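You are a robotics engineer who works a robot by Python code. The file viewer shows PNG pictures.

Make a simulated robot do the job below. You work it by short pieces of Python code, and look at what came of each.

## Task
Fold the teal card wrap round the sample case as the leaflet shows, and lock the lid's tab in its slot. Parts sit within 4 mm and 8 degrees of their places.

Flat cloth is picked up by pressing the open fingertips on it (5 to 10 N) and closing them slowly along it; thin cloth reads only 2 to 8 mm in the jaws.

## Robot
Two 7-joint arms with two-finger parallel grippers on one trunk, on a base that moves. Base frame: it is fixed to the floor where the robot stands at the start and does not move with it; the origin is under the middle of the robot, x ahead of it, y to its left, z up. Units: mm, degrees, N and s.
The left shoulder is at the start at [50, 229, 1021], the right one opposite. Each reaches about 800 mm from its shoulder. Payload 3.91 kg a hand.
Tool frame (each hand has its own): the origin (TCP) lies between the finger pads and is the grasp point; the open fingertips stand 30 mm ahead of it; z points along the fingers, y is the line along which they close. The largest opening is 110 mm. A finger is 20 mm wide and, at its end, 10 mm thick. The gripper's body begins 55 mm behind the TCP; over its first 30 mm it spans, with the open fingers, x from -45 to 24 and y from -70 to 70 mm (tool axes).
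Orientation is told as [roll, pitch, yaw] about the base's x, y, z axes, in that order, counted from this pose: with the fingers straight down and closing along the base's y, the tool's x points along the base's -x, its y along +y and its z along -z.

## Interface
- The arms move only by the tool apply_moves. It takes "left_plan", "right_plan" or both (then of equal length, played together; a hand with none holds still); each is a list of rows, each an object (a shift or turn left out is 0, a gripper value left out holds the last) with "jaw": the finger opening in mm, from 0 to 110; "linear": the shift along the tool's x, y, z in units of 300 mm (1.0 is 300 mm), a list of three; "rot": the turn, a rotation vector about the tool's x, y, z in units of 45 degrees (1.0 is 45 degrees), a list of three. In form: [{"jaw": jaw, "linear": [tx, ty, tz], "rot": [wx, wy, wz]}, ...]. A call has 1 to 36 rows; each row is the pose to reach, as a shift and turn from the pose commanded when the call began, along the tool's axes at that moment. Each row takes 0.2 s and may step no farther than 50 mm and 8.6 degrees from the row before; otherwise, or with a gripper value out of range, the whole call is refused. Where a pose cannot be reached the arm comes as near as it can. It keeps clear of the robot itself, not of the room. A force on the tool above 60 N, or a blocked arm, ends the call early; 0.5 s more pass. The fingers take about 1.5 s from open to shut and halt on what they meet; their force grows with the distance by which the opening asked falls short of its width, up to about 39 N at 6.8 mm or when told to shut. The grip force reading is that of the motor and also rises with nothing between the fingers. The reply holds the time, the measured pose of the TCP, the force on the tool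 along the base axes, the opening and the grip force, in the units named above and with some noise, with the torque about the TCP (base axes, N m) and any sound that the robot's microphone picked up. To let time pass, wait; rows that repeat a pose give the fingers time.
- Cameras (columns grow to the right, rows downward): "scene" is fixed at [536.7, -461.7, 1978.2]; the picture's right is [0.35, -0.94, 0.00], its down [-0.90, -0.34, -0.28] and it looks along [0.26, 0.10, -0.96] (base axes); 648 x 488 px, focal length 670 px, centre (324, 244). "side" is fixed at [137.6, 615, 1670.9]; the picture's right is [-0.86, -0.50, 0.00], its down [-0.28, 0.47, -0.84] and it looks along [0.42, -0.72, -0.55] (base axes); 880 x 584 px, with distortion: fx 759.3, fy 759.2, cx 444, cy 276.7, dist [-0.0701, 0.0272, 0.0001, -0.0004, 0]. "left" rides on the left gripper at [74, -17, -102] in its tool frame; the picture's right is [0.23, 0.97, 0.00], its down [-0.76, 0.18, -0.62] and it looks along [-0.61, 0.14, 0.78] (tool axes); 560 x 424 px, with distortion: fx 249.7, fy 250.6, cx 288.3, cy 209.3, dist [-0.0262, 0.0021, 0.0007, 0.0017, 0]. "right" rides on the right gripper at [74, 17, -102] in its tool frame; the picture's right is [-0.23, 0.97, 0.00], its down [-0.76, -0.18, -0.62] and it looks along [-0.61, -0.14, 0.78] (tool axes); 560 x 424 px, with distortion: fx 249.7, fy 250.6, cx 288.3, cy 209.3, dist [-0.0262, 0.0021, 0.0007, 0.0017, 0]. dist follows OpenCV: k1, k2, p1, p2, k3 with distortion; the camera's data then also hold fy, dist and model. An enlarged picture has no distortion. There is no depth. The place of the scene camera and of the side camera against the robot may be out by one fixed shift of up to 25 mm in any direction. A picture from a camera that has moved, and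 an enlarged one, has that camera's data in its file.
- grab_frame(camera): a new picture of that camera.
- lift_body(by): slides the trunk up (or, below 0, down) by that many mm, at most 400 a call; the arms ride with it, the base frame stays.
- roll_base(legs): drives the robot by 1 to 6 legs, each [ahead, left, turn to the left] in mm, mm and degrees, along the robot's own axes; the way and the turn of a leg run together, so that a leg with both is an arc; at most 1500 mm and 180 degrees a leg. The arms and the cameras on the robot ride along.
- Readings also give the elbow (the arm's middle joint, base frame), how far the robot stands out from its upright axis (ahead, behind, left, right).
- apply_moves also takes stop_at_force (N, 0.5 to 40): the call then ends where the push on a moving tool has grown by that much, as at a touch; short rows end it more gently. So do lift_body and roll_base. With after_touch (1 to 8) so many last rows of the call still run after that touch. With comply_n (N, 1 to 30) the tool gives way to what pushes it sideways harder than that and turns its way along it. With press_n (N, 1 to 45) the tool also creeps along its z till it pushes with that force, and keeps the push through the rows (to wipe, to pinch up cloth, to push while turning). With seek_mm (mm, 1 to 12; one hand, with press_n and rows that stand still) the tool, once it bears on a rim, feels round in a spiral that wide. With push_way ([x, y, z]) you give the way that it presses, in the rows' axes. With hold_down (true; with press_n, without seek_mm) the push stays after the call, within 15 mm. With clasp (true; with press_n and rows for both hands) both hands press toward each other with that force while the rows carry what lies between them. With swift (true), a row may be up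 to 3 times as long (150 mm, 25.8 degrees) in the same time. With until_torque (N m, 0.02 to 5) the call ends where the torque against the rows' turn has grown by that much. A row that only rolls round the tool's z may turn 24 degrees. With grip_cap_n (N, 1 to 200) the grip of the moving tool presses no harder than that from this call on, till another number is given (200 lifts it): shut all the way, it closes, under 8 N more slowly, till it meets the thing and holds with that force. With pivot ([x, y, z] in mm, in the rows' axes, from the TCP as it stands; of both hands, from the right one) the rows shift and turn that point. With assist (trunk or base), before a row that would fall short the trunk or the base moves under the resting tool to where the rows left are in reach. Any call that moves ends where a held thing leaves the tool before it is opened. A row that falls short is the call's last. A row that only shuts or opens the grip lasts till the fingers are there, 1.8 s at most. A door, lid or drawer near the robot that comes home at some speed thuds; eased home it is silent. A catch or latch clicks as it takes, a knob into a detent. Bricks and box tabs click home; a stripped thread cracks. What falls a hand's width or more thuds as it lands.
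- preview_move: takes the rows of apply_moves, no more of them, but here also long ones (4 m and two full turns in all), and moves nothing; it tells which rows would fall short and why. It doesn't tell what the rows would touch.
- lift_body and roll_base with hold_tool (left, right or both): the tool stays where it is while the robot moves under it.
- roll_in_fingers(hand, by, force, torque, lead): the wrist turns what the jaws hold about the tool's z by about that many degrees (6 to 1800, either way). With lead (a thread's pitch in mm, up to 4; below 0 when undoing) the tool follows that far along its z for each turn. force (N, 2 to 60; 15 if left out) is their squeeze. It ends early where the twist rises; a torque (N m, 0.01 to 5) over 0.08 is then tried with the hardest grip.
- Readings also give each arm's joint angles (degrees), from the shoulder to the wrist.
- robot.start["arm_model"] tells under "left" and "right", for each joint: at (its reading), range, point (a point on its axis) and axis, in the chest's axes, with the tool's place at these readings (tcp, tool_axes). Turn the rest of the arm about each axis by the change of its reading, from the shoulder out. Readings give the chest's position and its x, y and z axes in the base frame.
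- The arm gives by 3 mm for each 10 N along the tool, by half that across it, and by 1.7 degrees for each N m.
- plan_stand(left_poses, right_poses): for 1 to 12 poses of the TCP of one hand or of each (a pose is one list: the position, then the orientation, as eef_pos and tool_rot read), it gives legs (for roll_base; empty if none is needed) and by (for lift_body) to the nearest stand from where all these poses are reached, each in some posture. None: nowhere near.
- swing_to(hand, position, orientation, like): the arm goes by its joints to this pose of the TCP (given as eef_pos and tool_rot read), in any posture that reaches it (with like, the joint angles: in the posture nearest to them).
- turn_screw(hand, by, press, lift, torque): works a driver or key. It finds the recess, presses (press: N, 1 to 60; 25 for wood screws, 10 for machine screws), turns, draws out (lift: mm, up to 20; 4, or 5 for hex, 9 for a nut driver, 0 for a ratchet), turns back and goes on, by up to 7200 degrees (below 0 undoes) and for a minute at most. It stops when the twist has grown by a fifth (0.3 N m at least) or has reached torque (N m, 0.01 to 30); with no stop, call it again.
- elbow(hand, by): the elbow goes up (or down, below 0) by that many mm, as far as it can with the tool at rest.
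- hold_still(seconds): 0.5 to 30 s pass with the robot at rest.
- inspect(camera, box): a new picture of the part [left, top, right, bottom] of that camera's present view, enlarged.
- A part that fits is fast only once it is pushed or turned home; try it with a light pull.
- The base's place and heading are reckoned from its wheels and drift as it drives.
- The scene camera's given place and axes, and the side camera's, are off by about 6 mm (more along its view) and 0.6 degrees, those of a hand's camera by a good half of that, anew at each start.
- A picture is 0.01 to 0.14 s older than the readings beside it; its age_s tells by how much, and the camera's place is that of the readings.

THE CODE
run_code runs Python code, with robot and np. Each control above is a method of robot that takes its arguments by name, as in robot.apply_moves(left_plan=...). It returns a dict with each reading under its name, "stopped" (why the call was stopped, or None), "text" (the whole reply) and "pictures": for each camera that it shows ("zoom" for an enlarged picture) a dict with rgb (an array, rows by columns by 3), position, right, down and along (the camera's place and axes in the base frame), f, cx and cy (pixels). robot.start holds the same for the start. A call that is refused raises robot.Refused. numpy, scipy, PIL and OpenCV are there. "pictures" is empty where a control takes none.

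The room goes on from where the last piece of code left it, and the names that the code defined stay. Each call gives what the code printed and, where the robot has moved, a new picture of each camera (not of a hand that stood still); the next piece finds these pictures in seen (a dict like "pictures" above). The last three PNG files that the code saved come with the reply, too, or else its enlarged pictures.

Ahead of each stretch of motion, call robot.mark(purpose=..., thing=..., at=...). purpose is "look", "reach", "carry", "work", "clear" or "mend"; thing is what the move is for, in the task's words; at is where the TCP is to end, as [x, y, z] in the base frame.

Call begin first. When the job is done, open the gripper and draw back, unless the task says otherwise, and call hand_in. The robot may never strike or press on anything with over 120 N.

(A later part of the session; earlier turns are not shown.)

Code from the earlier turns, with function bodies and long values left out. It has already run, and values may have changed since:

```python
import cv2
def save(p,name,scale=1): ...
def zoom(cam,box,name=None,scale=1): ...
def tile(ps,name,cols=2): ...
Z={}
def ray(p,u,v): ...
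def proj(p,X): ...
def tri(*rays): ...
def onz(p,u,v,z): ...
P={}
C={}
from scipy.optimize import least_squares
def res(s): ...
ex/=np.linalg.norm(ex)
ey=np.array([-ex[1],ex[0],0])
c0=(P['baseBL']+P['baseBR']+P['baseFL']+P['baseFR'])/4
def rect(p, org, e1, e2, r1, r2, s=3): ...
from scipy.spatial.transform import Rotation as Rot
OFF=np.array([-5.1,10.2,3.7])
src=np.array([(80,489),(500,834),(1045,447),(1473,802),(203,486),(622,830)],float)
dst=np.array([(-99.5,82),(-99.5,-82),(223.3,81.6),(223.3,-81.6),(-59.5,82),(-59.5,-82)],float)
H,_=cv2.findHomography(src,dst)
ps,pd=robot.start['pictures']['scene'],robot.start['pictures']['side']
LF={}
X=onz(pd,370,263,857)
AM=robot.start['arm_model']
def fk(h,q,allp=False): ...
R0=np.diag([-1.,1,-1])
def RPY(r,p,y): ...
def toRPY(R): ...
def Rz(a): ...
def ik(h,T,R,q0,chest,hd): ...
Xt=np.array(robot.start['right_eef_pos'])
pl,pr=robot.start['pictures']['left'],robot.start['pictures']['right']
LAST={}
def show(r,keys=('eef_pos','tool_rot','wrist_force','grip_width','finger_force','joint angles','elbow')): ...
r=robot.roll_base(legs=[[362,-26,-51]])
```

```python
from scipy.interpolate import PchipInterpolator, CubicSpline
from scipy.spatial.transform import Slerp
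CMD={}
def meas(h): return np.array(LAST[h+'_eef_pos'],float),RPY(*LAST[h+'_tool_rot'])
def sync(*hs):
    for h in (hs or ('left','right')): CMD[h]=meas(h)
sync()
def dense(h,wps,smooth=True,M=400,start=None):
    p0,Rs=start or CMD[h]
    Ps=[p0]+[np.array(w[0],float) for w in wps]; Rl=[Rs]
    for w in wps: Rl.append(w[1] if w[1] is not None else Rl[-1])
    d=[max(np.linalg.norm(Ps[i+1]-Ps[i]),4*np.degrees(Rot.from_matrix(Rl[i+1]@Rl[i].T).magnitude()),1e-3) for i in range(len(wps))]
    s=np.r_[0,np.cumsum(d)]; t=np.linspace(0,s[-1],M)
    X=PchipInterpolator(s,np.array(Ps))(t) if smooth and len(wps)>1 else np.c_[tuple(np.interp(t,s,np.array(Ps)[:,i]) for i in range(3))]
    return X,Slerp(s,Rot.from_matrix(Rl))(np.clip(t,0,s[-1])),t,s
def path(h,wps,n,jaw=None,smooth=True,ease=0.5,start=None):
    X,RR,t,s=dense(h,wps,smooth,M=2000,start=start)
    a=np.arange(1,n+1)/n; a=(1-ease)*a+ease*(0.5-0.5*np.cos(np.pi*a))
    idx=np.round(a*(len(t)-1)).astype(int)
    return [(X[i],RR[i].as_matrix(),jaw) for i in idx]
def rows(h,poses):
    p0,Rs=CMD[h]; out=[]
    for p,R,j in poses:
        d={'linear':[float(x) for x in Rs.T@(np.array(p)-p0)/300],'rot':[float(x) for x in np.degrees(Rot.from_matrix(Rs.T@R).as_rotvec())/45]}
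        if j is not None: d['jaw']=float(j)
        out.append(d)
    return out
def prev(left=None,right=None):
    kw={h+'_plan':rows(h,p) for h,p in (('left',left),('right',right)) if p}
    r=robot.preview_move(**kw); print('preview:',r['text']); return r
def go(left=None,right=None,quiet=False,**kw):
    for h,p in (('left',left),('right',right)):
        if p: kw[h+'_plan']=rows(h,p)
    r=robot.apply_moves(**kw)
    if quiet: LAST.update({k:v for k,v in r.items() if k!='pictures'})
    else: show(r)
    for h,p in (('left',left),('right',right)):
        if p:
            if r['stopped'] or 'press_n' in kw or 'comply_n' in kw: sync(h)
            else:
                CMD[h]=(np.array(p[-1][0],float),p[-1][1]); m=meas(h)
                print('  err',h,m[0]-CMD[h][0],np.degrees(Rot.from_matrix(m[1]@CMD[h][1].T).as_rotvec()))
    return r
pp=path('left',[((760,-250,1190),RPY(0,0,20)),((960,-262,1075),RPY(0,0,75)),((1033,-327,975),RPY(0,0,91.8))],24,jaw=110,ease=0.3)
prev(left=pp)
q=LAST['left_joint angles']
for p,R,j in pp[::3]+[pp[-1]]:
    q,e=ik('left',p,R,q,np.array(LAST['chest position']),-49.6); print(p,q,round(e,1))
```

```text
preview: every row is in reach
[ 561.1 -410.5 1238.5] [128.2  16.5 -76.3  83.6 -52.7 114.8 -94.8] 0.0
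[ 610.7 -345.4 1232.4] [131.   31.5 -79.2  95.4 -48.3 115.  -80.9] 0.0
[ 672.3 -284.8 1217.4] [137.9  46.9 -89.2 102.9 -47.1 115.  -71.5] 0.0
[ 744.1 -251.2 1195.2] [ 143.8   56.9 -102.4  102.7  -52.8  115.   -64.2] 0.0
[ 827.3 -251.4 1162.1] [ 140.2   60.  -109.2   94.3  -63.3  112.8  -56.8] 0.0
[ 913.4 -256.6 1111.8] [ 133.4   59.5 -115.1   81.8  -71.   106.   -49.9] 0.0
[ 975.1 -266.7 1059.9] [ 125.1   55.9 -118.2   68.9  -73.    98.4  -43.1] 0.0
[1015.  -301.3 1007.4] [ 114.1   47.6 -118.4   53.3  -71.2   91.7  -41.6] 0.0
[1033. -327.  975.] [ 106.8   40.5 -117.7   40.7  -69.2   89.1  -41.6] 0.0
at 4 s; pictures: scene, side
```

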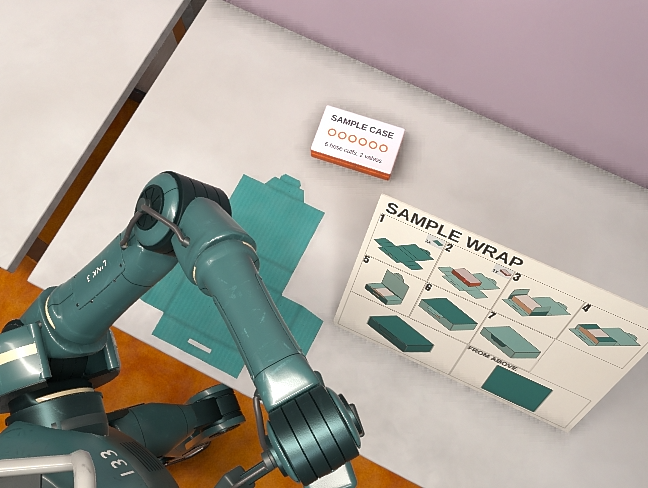

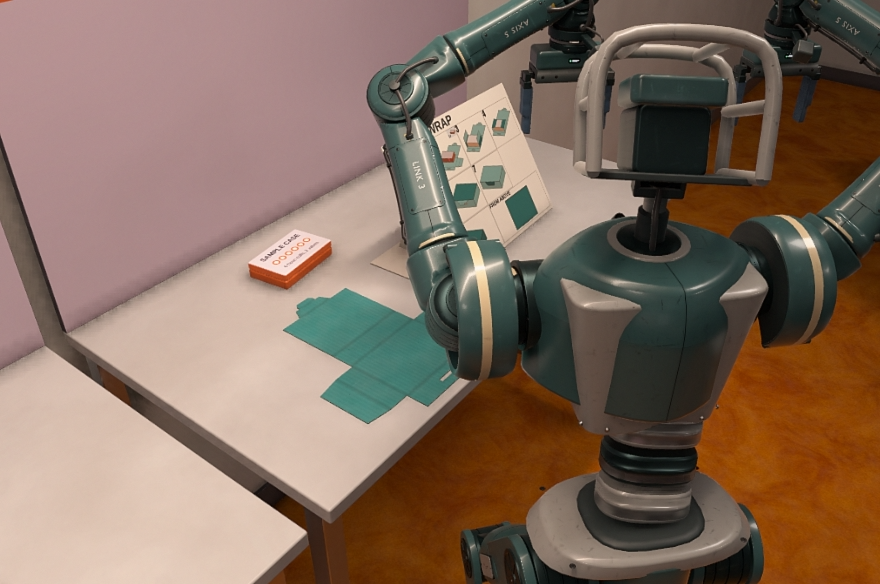

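```python
Z['l1']=zoom('left',[325,0,560,180])
robot.mark(purpose='reach',thing='sample case',at=[1035,-329,897])
r=go(left=pp)
Z['l2']=zoom('left',[60,0,500,330],'a.png',2)
Z['d2']=zoom('side',[220,160,380,300],'b.png',1.5)
```

```text
t 10.1 stopped None base [307.9, -177.1, -49.6] chest [308.6, -172.3, 1100.8]
  left eef_pos=[1034.5, -327.2, 976.5] tool_rot=[-0.1, 0.1, 91.8] wrist_force=[-0.3, -0.3, -0.6] grip_width=110.0 finger_force=0.0 joint angles=[107.4, 40.6, -119.0, 41.1, -68.3, 88.7, -41.6] elbow=[810.7, -122.4, 1162.8]
  right eef_pos=[282.6, -652.3, 1236.4] tool_rot=[0.0, 0.0, -49.6] wrist_force=[0.7, -0.4, -0.2] grip_width=110.1 finger_force=0.1 joint angles=[-6.7, 133.1, 36.6, 91.9, -43.4, 108.4, -152.9] elbow=[27.8, -534.5, 1317.9]
  >> left joints allow a turn about the tool's z of [130.0, -210.0]
  err left [ 1.5 -0.2  1.5] [-0.1 -0.1  0. ]
at 10 s; pictures: scene, left, side, a.png, b.png
```

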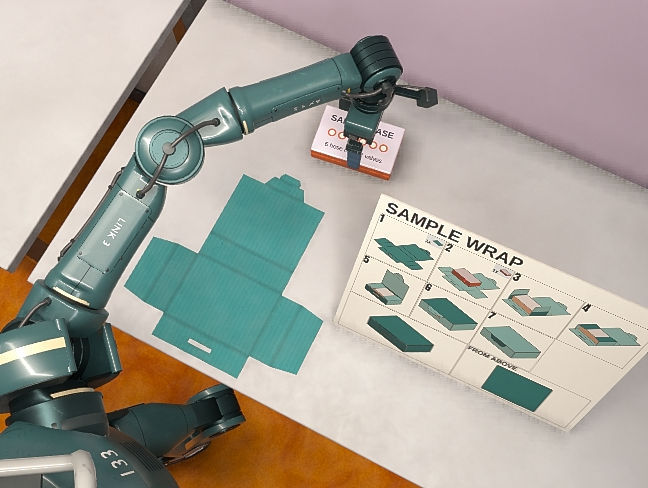

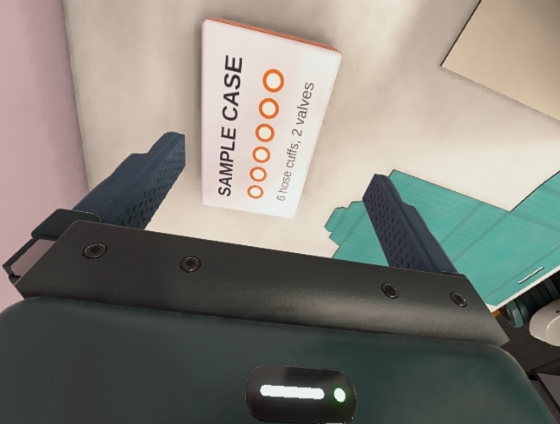

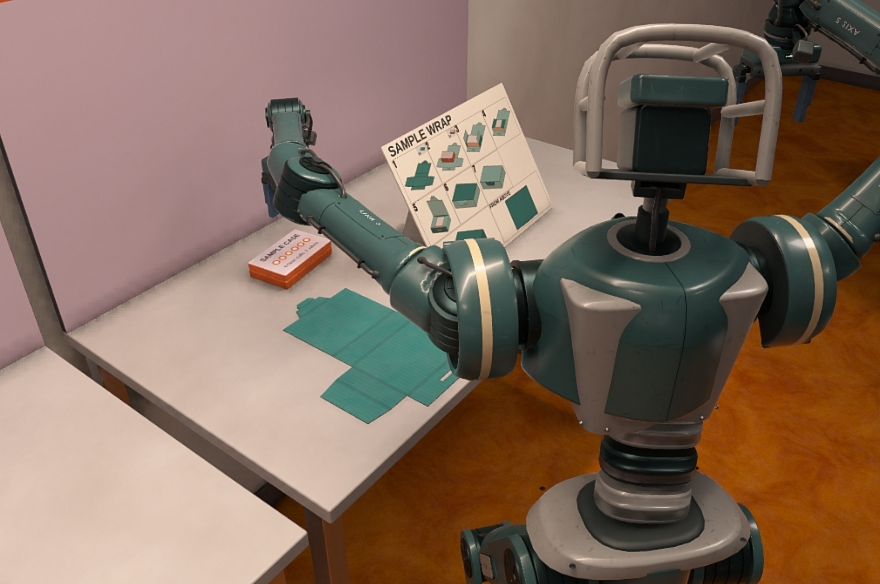

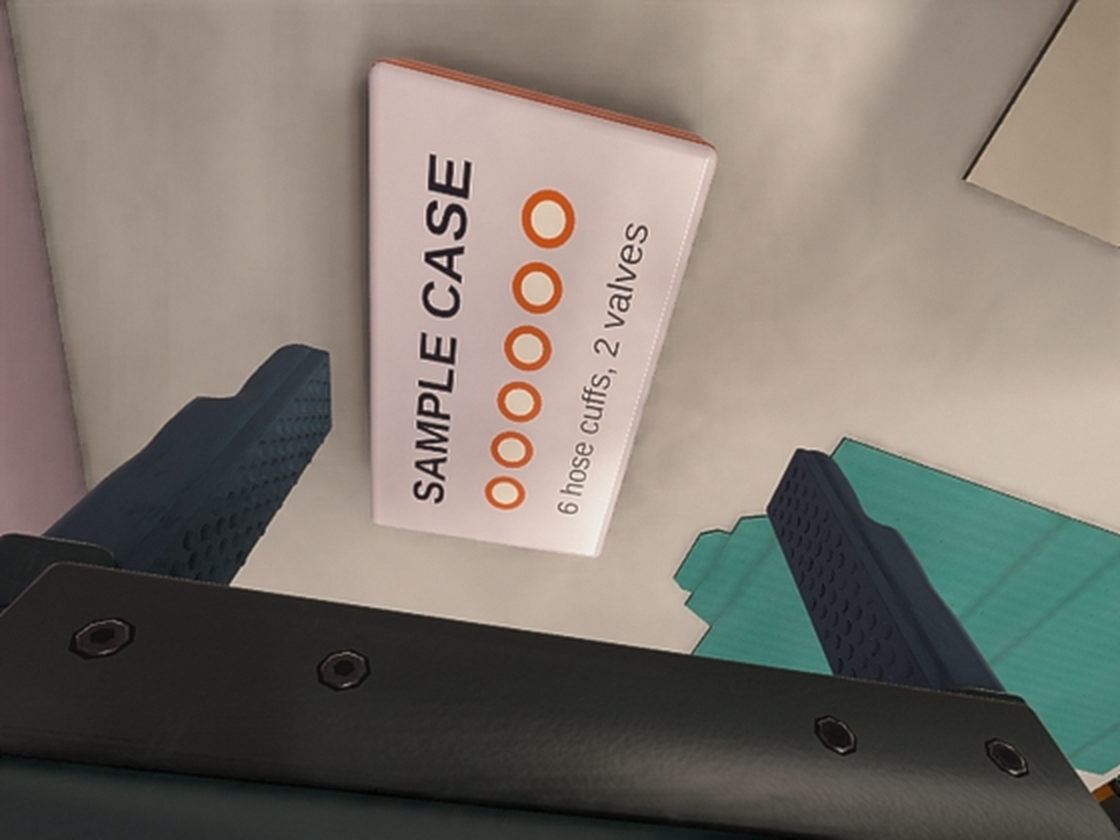

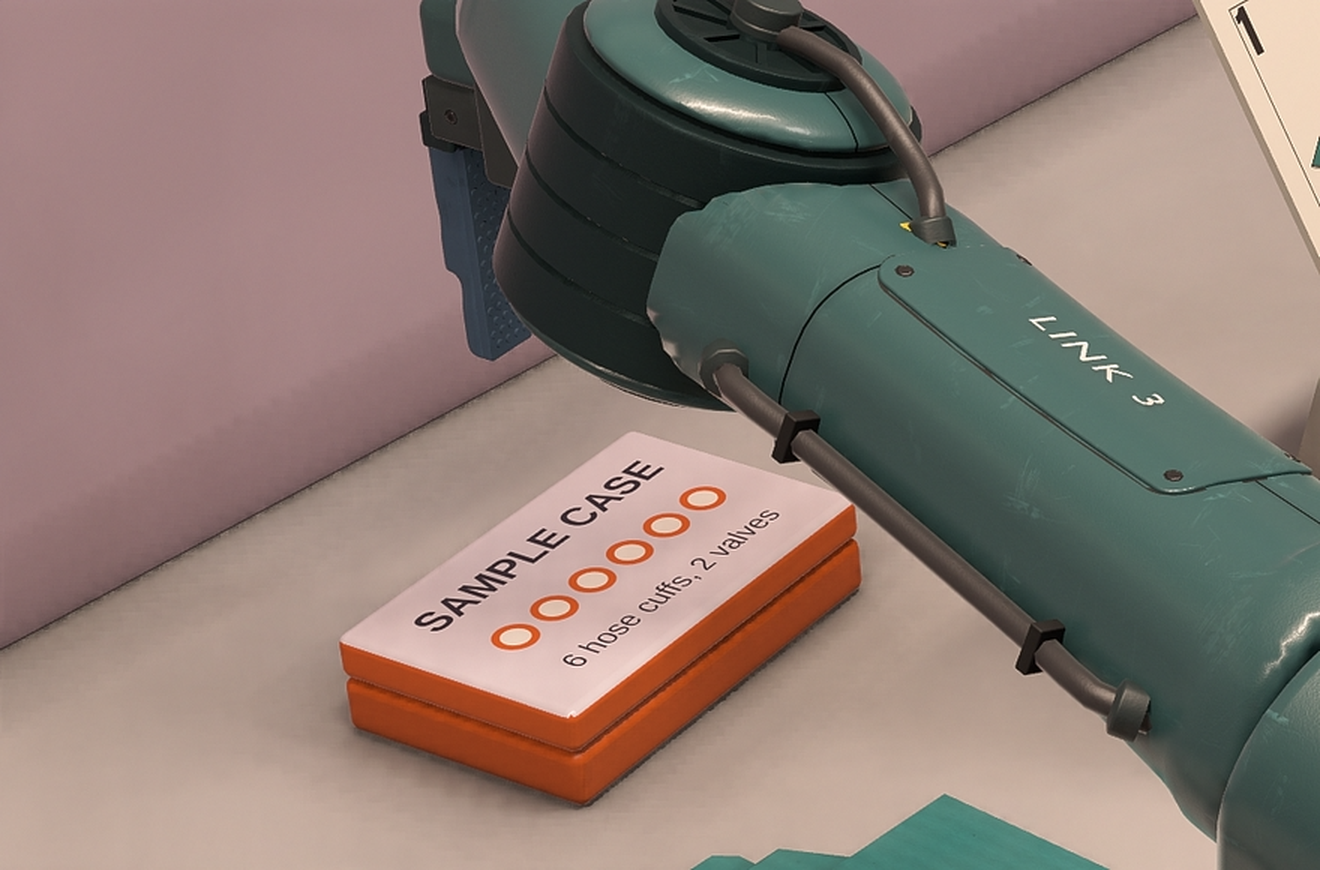

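```python
def tool_pts(h,L):
    p,R=meas(h); return p+np.array(L,float)@R.T
print(proj(Z['l2'],tool_pts('left',[(10,-55,30),(-10,-55,30),(10,55,30),(-10,55,30)]))*2)
rs=[(173,202),(228,219),(283,236),(339,253),(395,271),(451,288)]; rd=[(1211,325),(1261,288),(1310,251),(1359,215),(1406,180),(1453,145)]
rl=[(505,493),(511,450),(519,402),(527,348),(537,288),(548,219)]
RG=np.array([tri(ray(Z['s_case'],*a),ray(Z['d_case'],b[0]-880,b[1]))[0] for a,b in zip(rs,rd)]); print(RG,RG.mean(0),sum(C.values())/4)
Xs=np.r_[RG,[C['BR'],C['FR'],C['FL'],C['BL'],P['lidR'],P['tabL'],P['tabR']]]; uv=np.array(rl+[(370,60),(719,149),(600,557),(373,523),(846,437),(685,604),(741,518)])/2
m=sum(C.values())/4
def res(s): return (proj(Z['l2'],(Xs-m)@Rz(s[3]).T+m+s[:3])-uv).ravel()
o=least_squares(res,np.zeros(4)); print(o.x,m+o.x[:3],o.fun)
print('side finger corner',proj(Z['d2'],tool_pts('left',[(-10,-55,30)])-o.x[:3])*1.5,'obs (493,361)')
Z['s2']=zoom('scene',[310,110,400,180],'a.png',2)
print(proj(Z['s2'],tool_pts('left',[(-10,65,30),(10,65,30)])-o.x[:3])*2)
Z['lfa']=zoom('left',[130,115,210,175]);Z['lfb']=zoom('left',[345,160,425,220]); tile([Z['lfa'],Z['lfb']],'b.png')
print(proj(Z['lfa'],tool_pts('left',[(10,-55,30),(-10,-55,30),(10,-65,30)])),proj(Z['lfb'],tool_pts('left',[(10,55,30),(-10,55,30),(10,65,30)]))+[560,0])
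```

```text
[[356.6 351.6]
 [356.5 429.3]
 [811.1 449.4]
 [777.4 512.5]]
[[1035.2 -290.8  893.7]
 [1035.8 -309.8  893.7]
 [1036.3 -328.8  894. ]
 [1036.9 -348.   894. ]
 [1037.5 -367.2  893.9]
 [1038.1 -386.3  894.1]] [1036.6 -338.5  893.9] [1040.2 -338.8  892.2]
[15.6 26.1 -6.1  1.4] [1055.8 -312.7  886.1] [ 0.1 -0.1  0.3  0.   0.1  0.5  0.2  0.6 -0.1  0.3 -0.3  0.7  0.2 -0.5  0.1 -0.9 -0.7 -0.1  0.2 -0.  -0.3  0.5 -0.  -1.   0.3 -0.3]
side finger corner [[510.3 373.7]] obs (493,361)
[[524.4 815. ]
 [685.3 865.1]]
[[459.9 141.8]
 [459.7 357. ]
 [331.  114.1]] [[805.4 101.7]
 [710.1 280. ]
 [909.3 124. ]]
at 10 s; pictures: a.png, b.png
```

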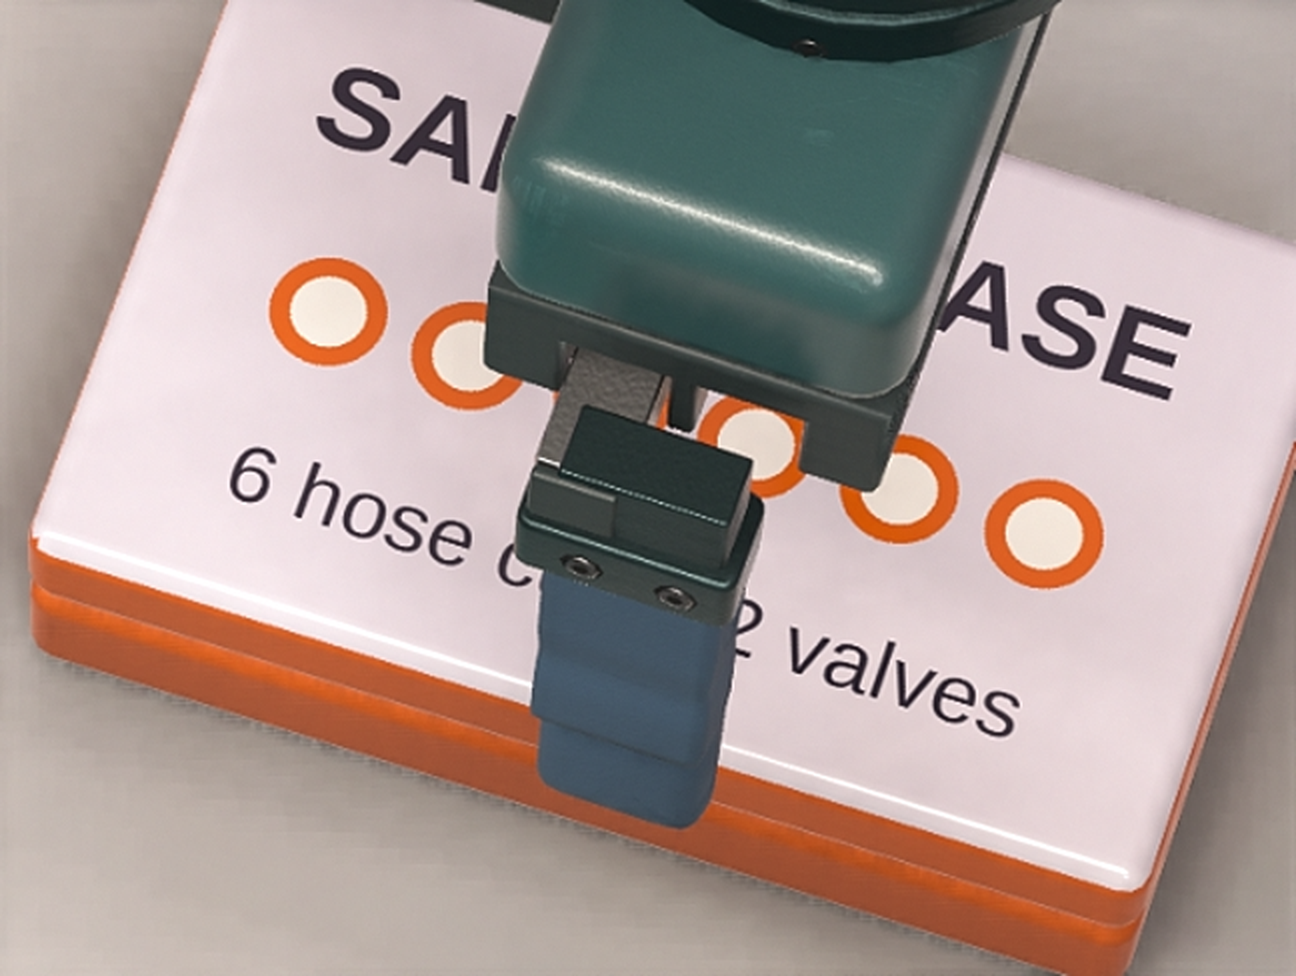

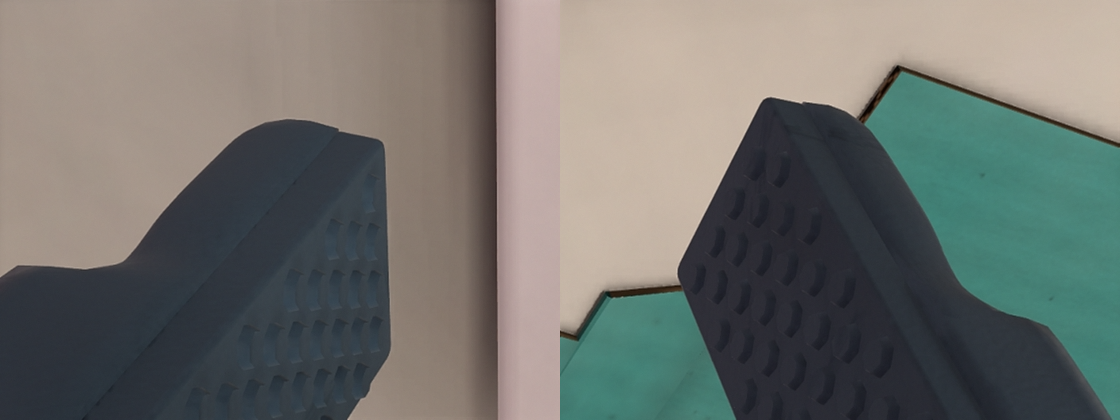

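```python
robot.mark(purpose='reach',thing='sample case',at=[1051,-313,890])
pp=path('left',[((1050,-313,935),RPY(0,0,93.1)),((1050,-313,890),None)],8,jaw=110)
rr=prev(left=pp)
if 'every row' in rr['text']:
    r=go(left=pp)
    Z['l3']=zoom('left',[60,0,500,330],'a.png',2)
```

```text
preview: every row is in reach
t 12.2 stopped None base [307.9, -177.2, -49.6] chest [306.0, -173.0, 1101.4]
  left eef_pos=[1047.1, -313.7, 913.1] tool_rot=[2.6, 0.7, 93.2] wrist_force=[4.4, 0.2, 36.5] grip_width=109.8 finger_force=0.0 joint angles=[97.6, 39.4, -116.6, 32.0, -65.9, 85.3, -47.6] elbow=[819.1, -135.5, 1125.5]
  right eef_pos=[278.2, -652.0, 1236.2] tool_rot=[0.3, -0.2, -49.7] wrist_force=[-0.2, 1.1, -0.6] grip_width=110.1 finger_force=0.1 joint angles=[-6.7, 133.0, 36.5, 92.1, -43.5, 108.2, -152.9] elbow=[27.8, -534.5, 1317.9]
  >> left joints allow a turn about the tool's z of [120.0, -220.0]
  err left [-2.9 -0.7 23.1] [-0.8  2.6  0.1]
at 12 s; pictures: scene, right, left, side, a.png
```

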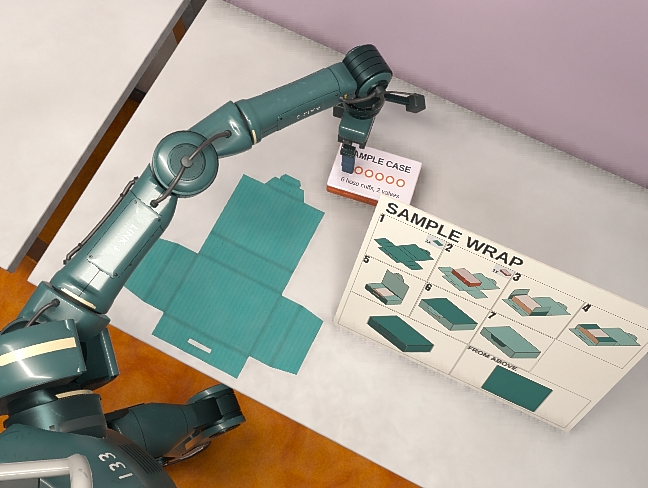

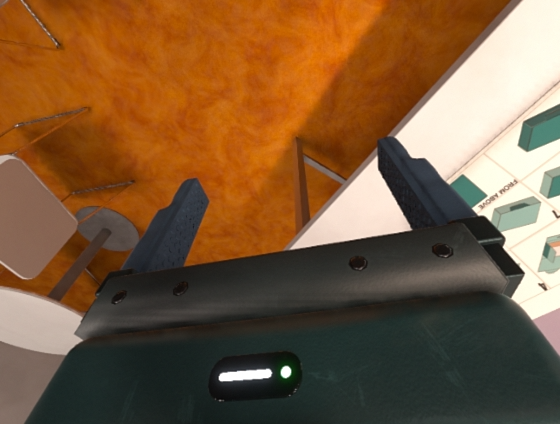

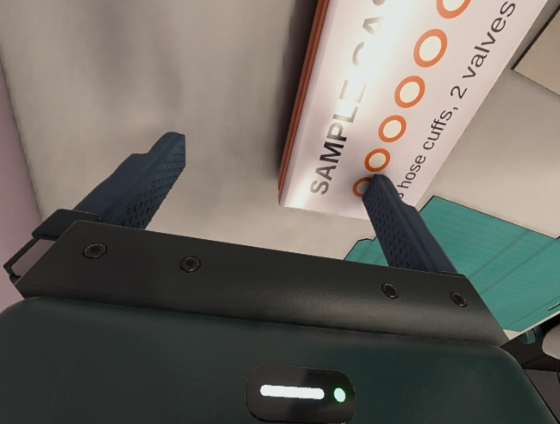

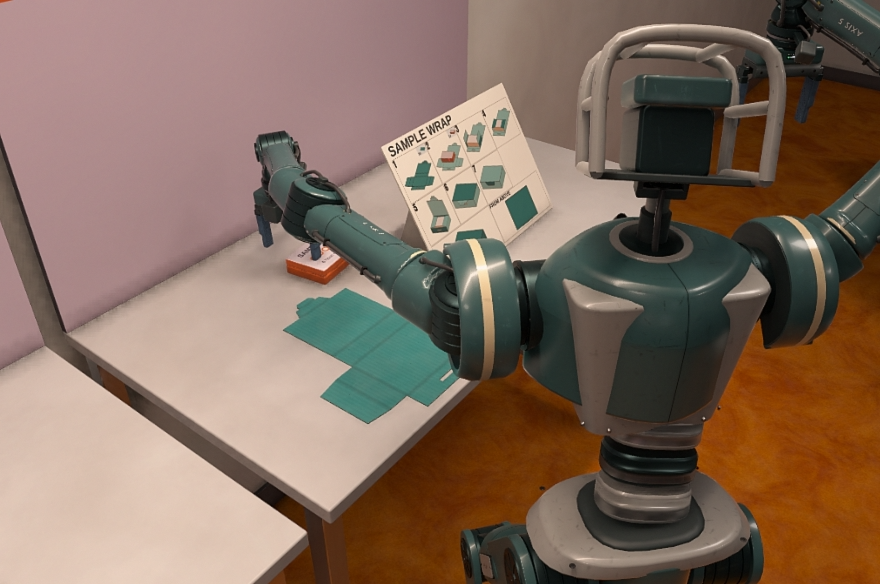

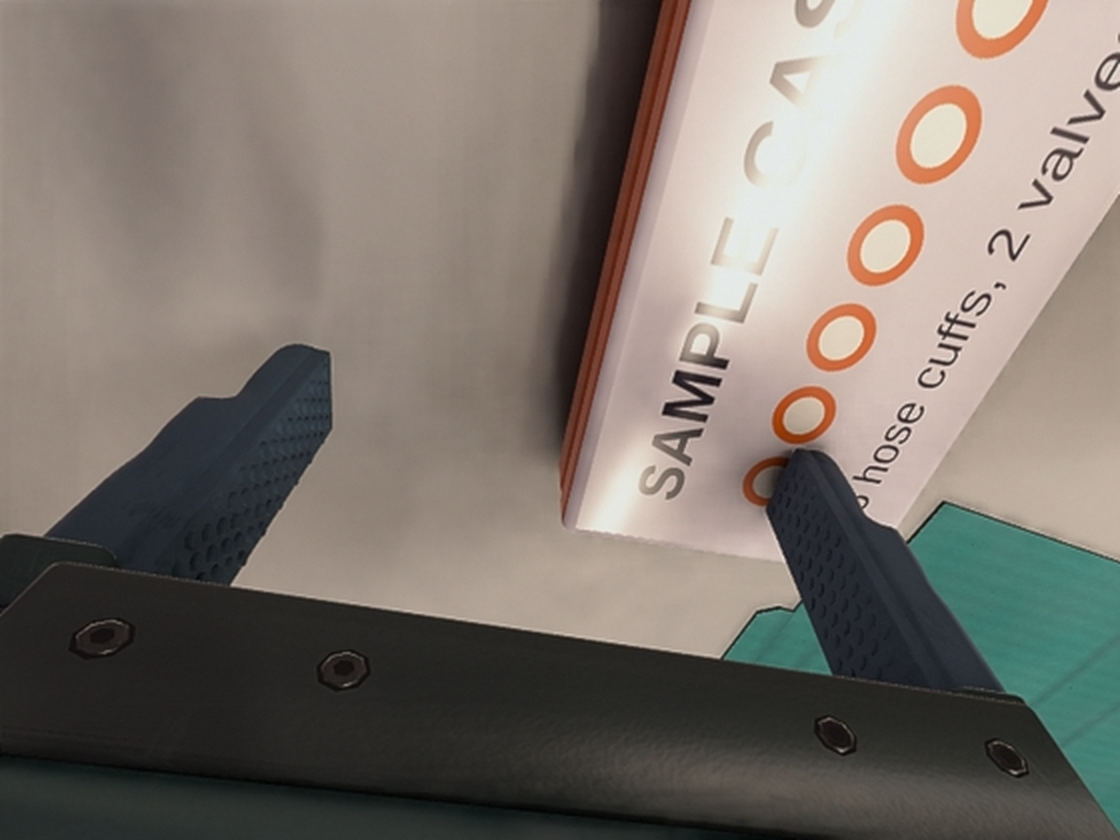

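```python
Z['s3']=zoom('scene',[315,135,435,225],'a.png',2)
Z['d3']=zoom('side',[260,225,368,297],'b.png',1)
uv=np.array([(804,415),(841,337),(885,246),(939,134)])/2
cam=dict(Z['l3']); p,R=meas('left'); cam['position']=cam['position']+R@[0,4.6,0]
print(np.array([onz(cam,*a,887) for a in uv]), onz(cam,566/2,527/2,885))
print(onz(cam,944/2,503/2,851.5), (P['lidR']-m)@Rz(1.4).T+m+[11,26.1,-6])
```

```text
[[ 993.7 -334.9  887. ]
 [ 995.  -353.9  887. ]
 [ 996.2 -372.6  887. ]
 [ 997.4 -391.7  887. ]] [1039.  -287.7  885. ]
[ 909.7 -304.1  851.5] [ 911.6 -304.7  852.8]
at 12 s; pictures: a.png, b.png
```

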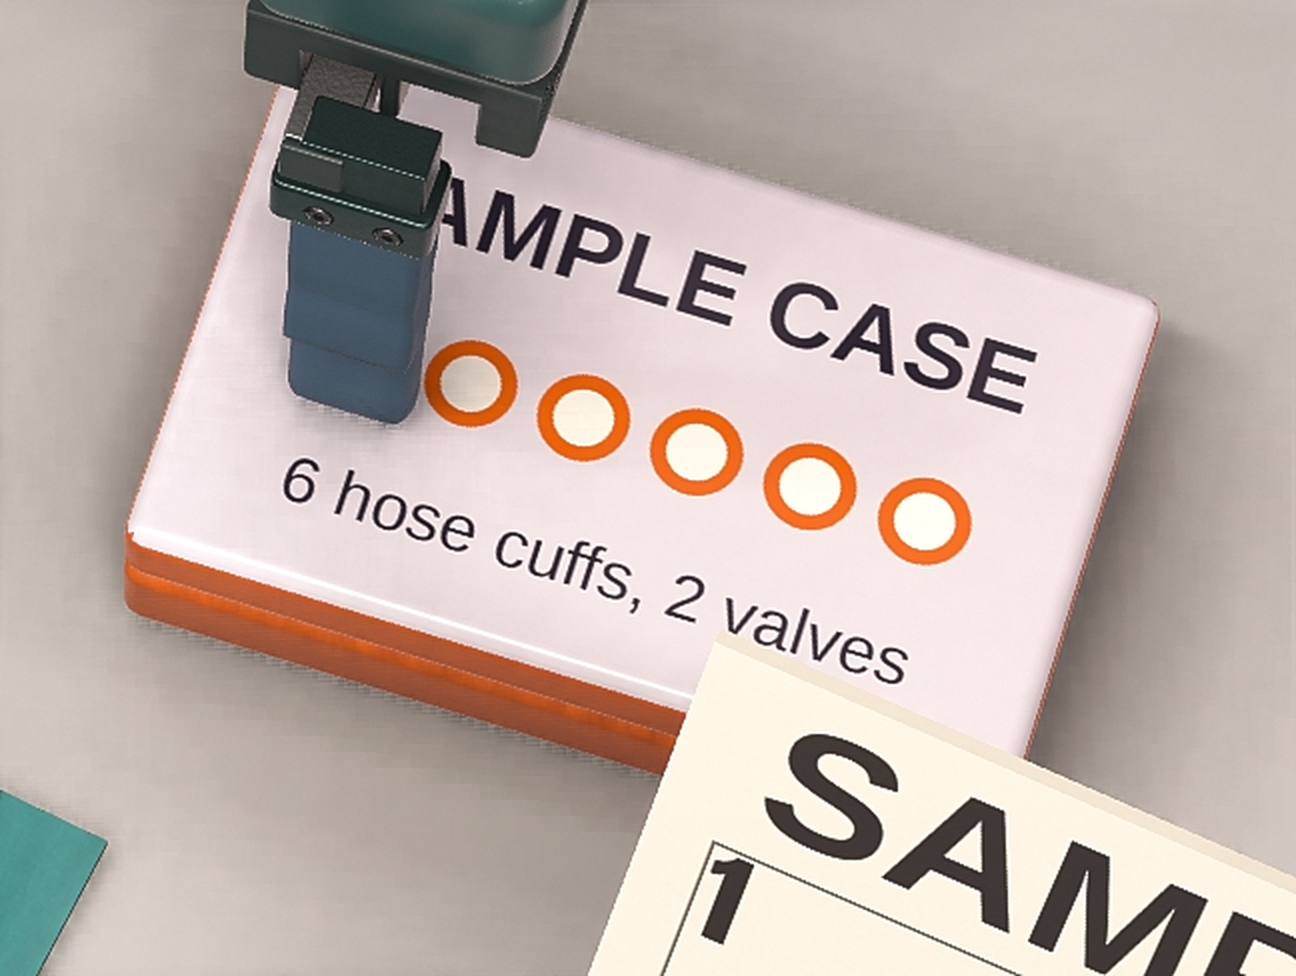

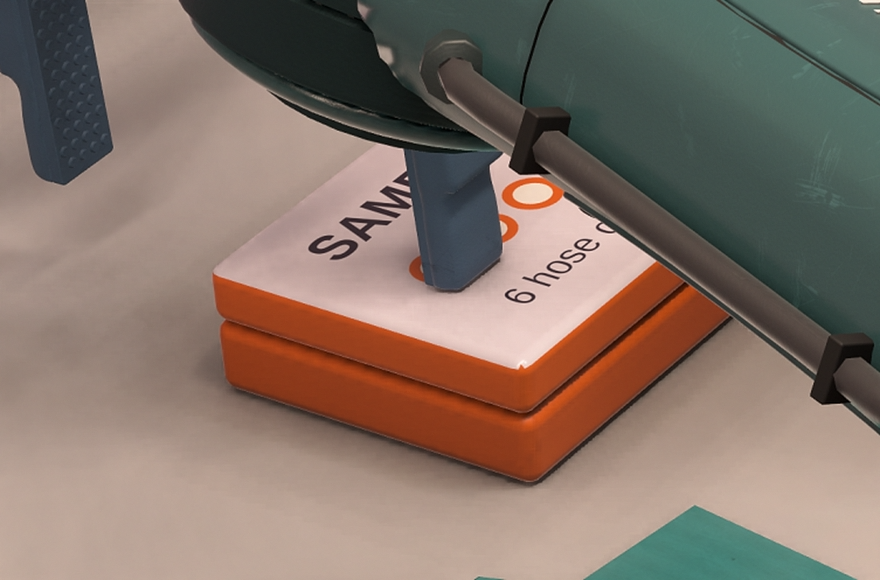

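```python
robot.mark(purpose='mend',thing='sample case',at=[1000,-363,930])
pp=path('left',[((1050,-313,928),None),((1030,-333,940),None),((1000,-363,930),RPY(0,0,93.5))],10,jaw=110)
r=go(left=pp)
Z['l3']=zoom('left',[60,0,500,330],'a.png',2)
def rings(p,zz,minA=30):
    im=np.asarray(p['rgb']).astype(np.uint8); f=im.astype(float)
    mask=((f[...,0]>1.5*f[...,1])&(f[...,0]>2.2*f[...,2])&(f[...,0]>120)).astype(np.uint8)
    cs,hi=cv2.findContours(mask,cv2.RETR_CCOMP,cv2.CHAIN_APPROX_NONE); out=[]
    for c,hh in zip(cs,hi[0]):
        if hh[3]>=0 and cv2.contourArea(c)>minA:
            X=np.array([onz(p,u+.5,v+.5,zz) for u,v in c[:,0]]); (x,y),rad=cv2.minEnclosingCircle(X[:,:2].astype(np.float32))
            if 3.5<rad<7: out.append((x,y,rad))
    return np.array(sorted(out,key=lambda a:-a[1]))
HOFF={'left':np.array([0,4.6,0]),'right':np.zeros(3)}
def fixcam(h,p):
    c=dict(p); c['position']=c['position']+meas(h)[1]@HOFF[h]; return c
print(rings(fixcam('left',Z['l3']),887))
```

```text
t 14.5 stopped None base [307.9, -177.1, -49.6] chest [309.3, -172.6, 1100.3]
  left eef_pos=[1001.5, -362.1, 932.6] tool_rot=[-0.2, 0.2, 93.2] wrist_force=[-0.3, 0.9, 0.0] grip_width=110.0 finger_force=0.1 joint angles=[105.1, 39.4, -120.9, 49.2, -67.2, 82.1, -32.1] elbow=[814.0, -131.7, 1156.0]
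  right eef_pos=[282.3, -653.8, 1236.0] tool_rot=[0.0, 0.0, -49.6] wrist_force=[-0.9, -0.3, -0.3] grip_width=110.1 finger_force=0.1 joint angles=[-6.7, 133.2, 36.6, 91.8, -43.4, 108.4, -153.0] elbow=[27.8, -534.5, 1317.9]
  >> left joints allow a turn about the tool's z of [140.0, -210.0]
  err left [1.5 0.9 2.6] [-0.2 -0.2 -0.3]
[[ 995.6 -354.7    5.8]
 [ 996.8 -373.8    5.5]
 [ 998.  -392.8    5.3]
 [ 999.  -411.9    5.5]]
at 15 s; pictures: scene, right, left, side, a.png
```

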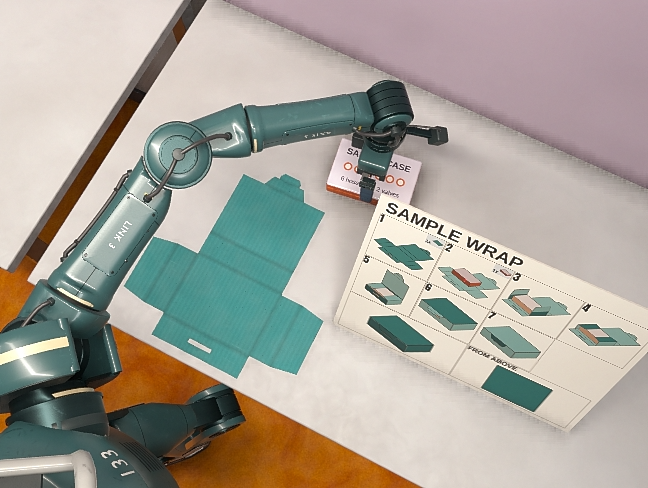

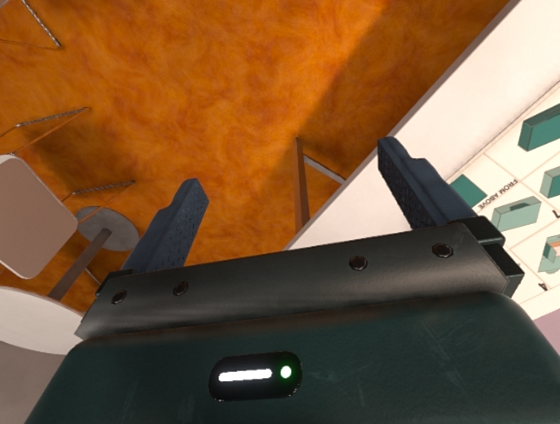

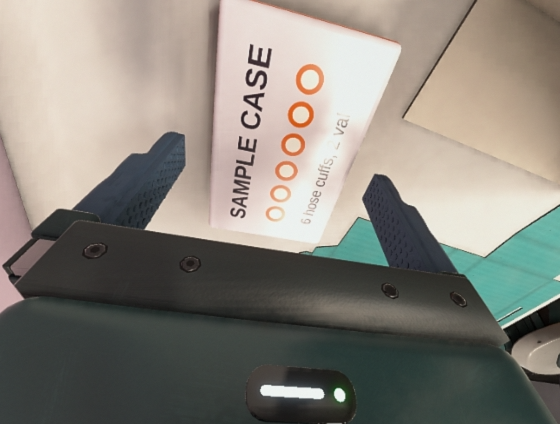

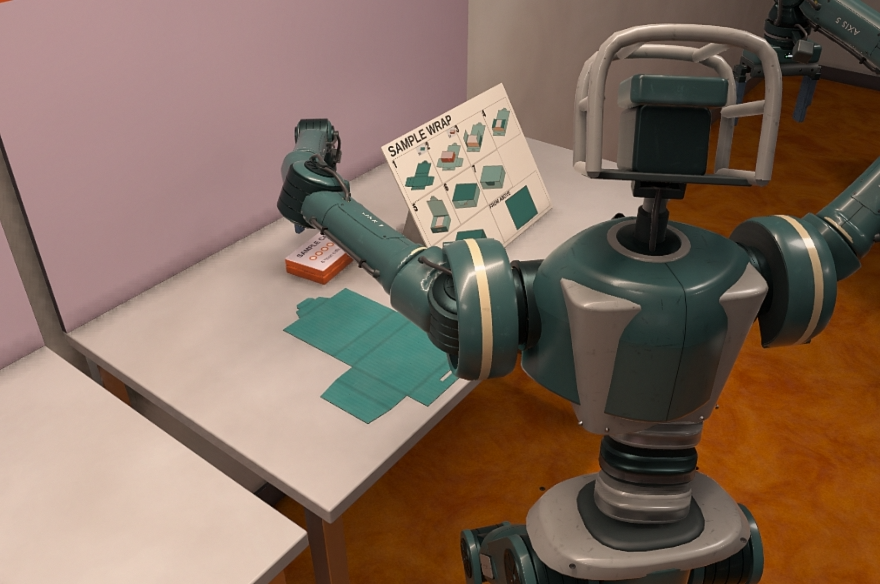

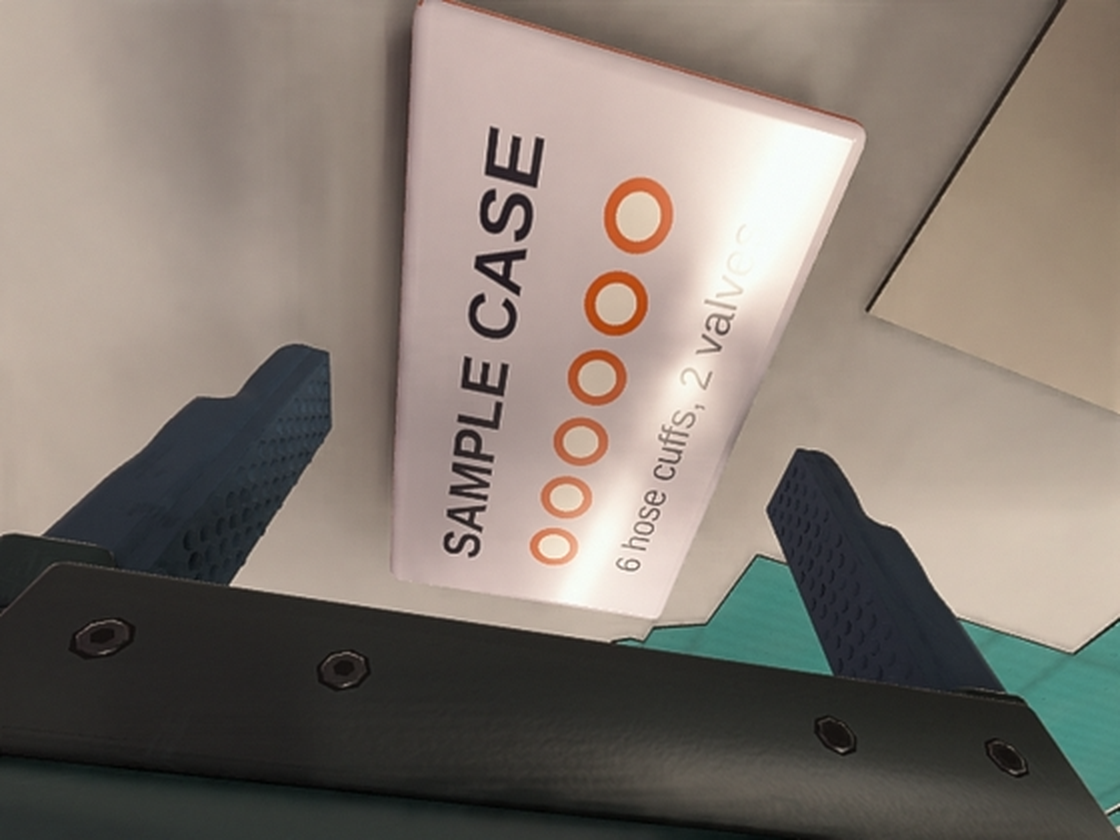

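```python
for i in range(3):
    g=robot.grab_frame(camera='left'); print(g.get('left_eef_pos'),g['pictures']['left']['position'],g['text'][:100])
robot.mark(purpose='reach',thing='sample case',at=[999,-364,889])
r=go(left=path('left',[((998.5,-364,888),RPY(0,0,93.5))],6,jaw=110),stop_at_force=8)
if not r['stopped']:
    p,R=CMD['left']; r=go(left=[(p,R,87.5)]); print(r['text'])
Z['l4']=zoom('left',[60,0,500,330],'a.png',2)
```

```text
None [1022.7 -435.5 1033.8] taken
None [1022.7 -435.5 1033.8] taken
None [1022.7 -435.5 1033.8] taken
t 16.6 stopped None base [307.9, -177.1, -49.6] chest [309.3, -172.6, 1100.3]
  left eef_pos=[1001.7, -363.1, 889.6] tool_rot=[0.0, 0.1, 93.8] wrist_force=[-0.9, 0.6, 0.2] grip_width=110.0 finger_force=0.1 joint angles=[100.5, 39.3, -120.7, 49.2, -67.7, 77.6, -31.4] elbow=[814.9, -134.6, 1134.4]
  right eef_pos=[282.3, -653.8, 1235.9] tool_rot=[0.0, 0.0, -49.6] wrist_force=[0.1, -0.3, 0.4] grip_width=110.1 finger_force=0.1 joint angles=[-6.7, 133.2, 36.6, 91.8, -43.4, 108.4, -152.9] elbow=[27.8, -534.5, 1317.9]
  >> left joints allow a turn about the tool's z of [140.0, -210.0]
  err left [3.2 0.9 1.6] [-0.1 -0.   0.3]
t 17.8 stopped None base [307.9, -177.1, -49.6] chest [309.3, -172.5, 1100.3]
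  left eef_pos=[1001.9, -363.9, 890.3] tool_rot=[-0.1, 0.2, 93.6] wrist_force=[0.5, 1.0, 0.5] grip_width=93.7 finger_force=38.6 joint angles=[100.6, 39.5, -120.8, 49.6, -67.8, 77.6, -31.3] elbow=[816.7, -132.3, 1138.4]
  right eef_pos=[282.3, -653.7, 1235.9] tool_rot=[0.0, 0.0, -49.6] wrist_force=[0.1, 1.2, -0.7] grip_width=110.1 finger_force=0.0 joint angles=[-6.7, 133.2, 36.6, 91.8, -43.4, 108.4, -152.9] elbow=[27.8, -534.5, 1317.9]
  >> left_mean force [-0.42, 0.03, -0.03]
  >> right_mean force [-0.16, 0.12, -0.02]
  >> left joints allow a turn about the tool's z of [140.0, -210.0]
  err left [3.4 0.1 2.3] [-0.2 -0.1  0.1]
time_s: 17.8
left_eef_pos: [1001.9, -363.9, 890.3]
left_tool_rot: [-0.1, 0.2, 93.6]
left_wrist_force: [0.5, 1.0, 0.5]
left_mean force: [-0.42, 0.03, -0.03]
left_moment: [0.0, 0.1, -0.04]
left_grip_width: 93.7
left_finger_force: 38.6
left_joint angles: [100.6, 39.5, -120.8, 49.6, -67.8, 77.6, -31.3]
left_elbow: [816.7, -132.3, 1138.4]
right_eef_pos: [282.3, -653.7, 1235.9]
right_tool_rot: [0.0, 0.0, -49.6]
right_wrist_force: [0.1, 1.2, -0.7]
right_mean force: [-0.16, 0.12, -0.02]
right_moment: [0.01, 0.01, 0.03]
right_grip_width: 110.1
right_finger_force: 0.0
right_joint angles: [-6.7, 133.2, 36.6, 91.8, -43.4, 108.4, -152.9]
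right_elbow: [27.8, -534.5, 1317.9]
left joints allow a turn about the tool's z of: [140.0, -210.0]
trunk travel left (down, up): [-321.0, 182.0]
robot x, y, heading: [307.9, -177.1, -49.6]
stands out: [687.0, 295.0, 483.0, 520.0]
chest position: [309.3, -172.5, 1100.3]
chest axes: [[0.6479, -0.7618, 0.0], [0.7618, 0.6479, 0.0], [0.0, 0.0, 1.0]]
at 18 s; pictures: scene, left, side, a.png
```

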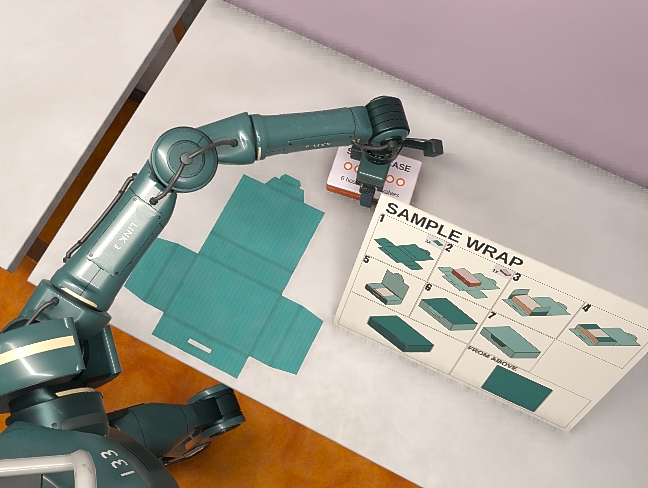

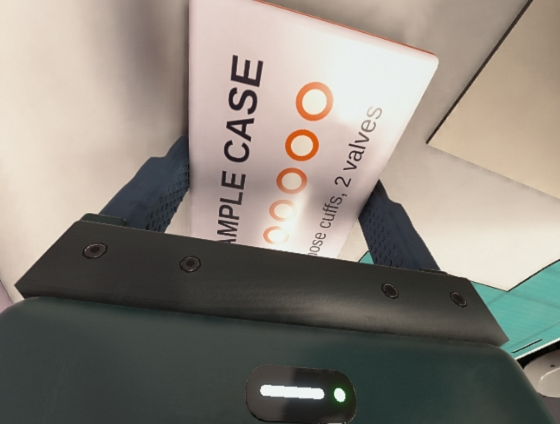

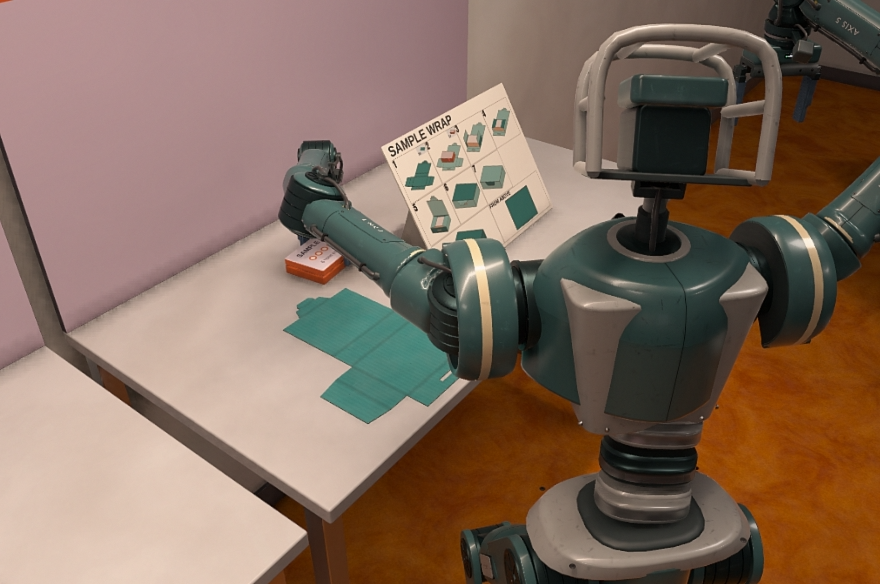

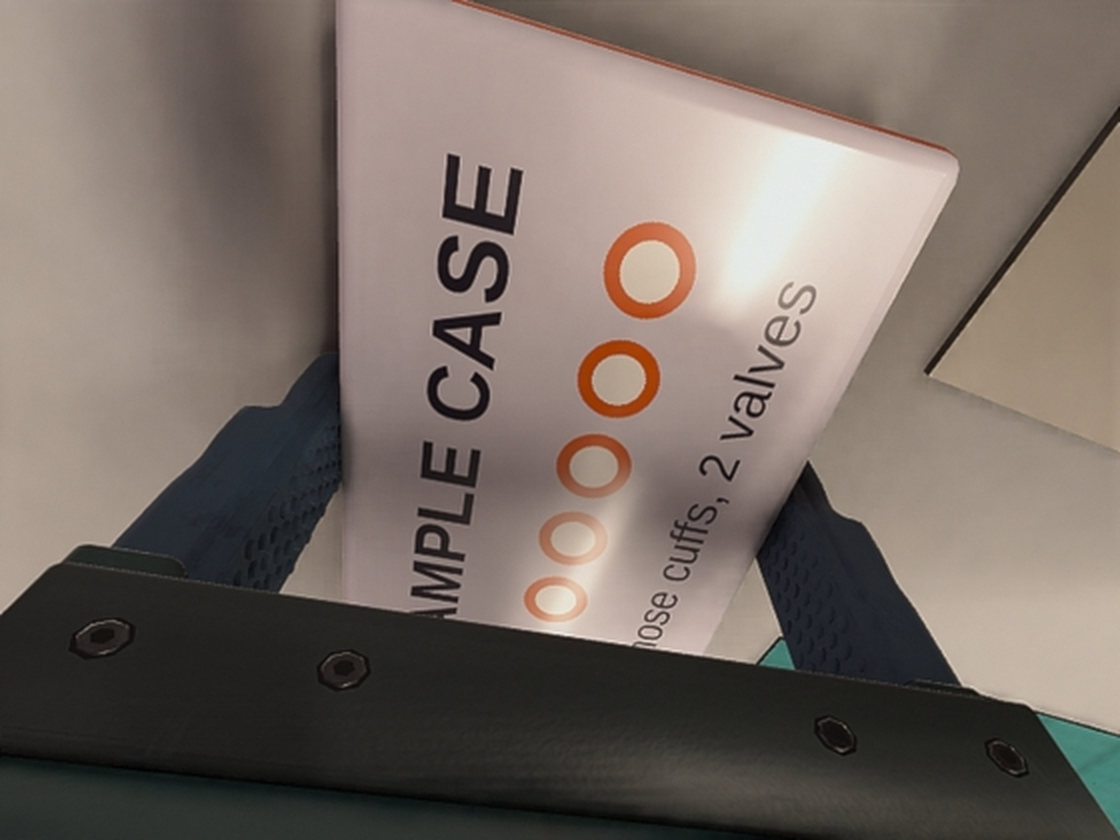

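```python
sync('left'); ZG=CMD['left'][0][2]
RG4=rings(fixcam('left',Z['l4']),887); print(RG4)
pp=path('left',[((998,-358,920),None),((930,-262,945),RPY(0,0,90)),((790,-215,940),RPY(0,0,86)),((702.3,-205.2,908),RPY(0,0,85.2))],16)
rr=prev(left=pp)
if 'every row' in rr['text']:
    robot.mark(purpose='carry',thing='sample case',at=[702,-205,892])
    r=go(left=pp)
    Z['l5']=zoom('left',[60,0,560,375],'a.png',2.5)
```

```text
[[ 998.7 -392.2    5.4]]
preview: every row is in reach
t 21.5 stopped None base [307.9, -177.1, -49.6] chest [309.5, -172.6, 1100.0]
  left eef_pos=[701.8, -204.6, 908.3] tool_rot=[0.3, -0.1, 85.5] wrist_force=[0.7, 0.2, -1.6] grip_width=93.7 finger_force=39.0 joint angles=[122.3, 79.5, -124.5, 142.4, -88.3, 84.0, 16.0] elbow=[789.8, 84.7, 1125.8]
  right eef_pos=[282.5, -653.7, 1235.9] tool_rot=[0.0, 0.0, -49.6] wrist_force=[-0.5, -0.2, 0.5] grip_width=110.1 finger_force=0.2 joint angles=[-6.7, 133.2, 36.6, 91.8, -43.4, 108.4, -153.0] elbow=[27.8, -534.5, 1317.9]
  >> left joints allow a turn about the tool's z of [180.0, -150.0]
  err left [-0.5  0.6  0.3] [0.1 0.3 0.3]
at 21 s; pictures: scene, left, side, a.png
```

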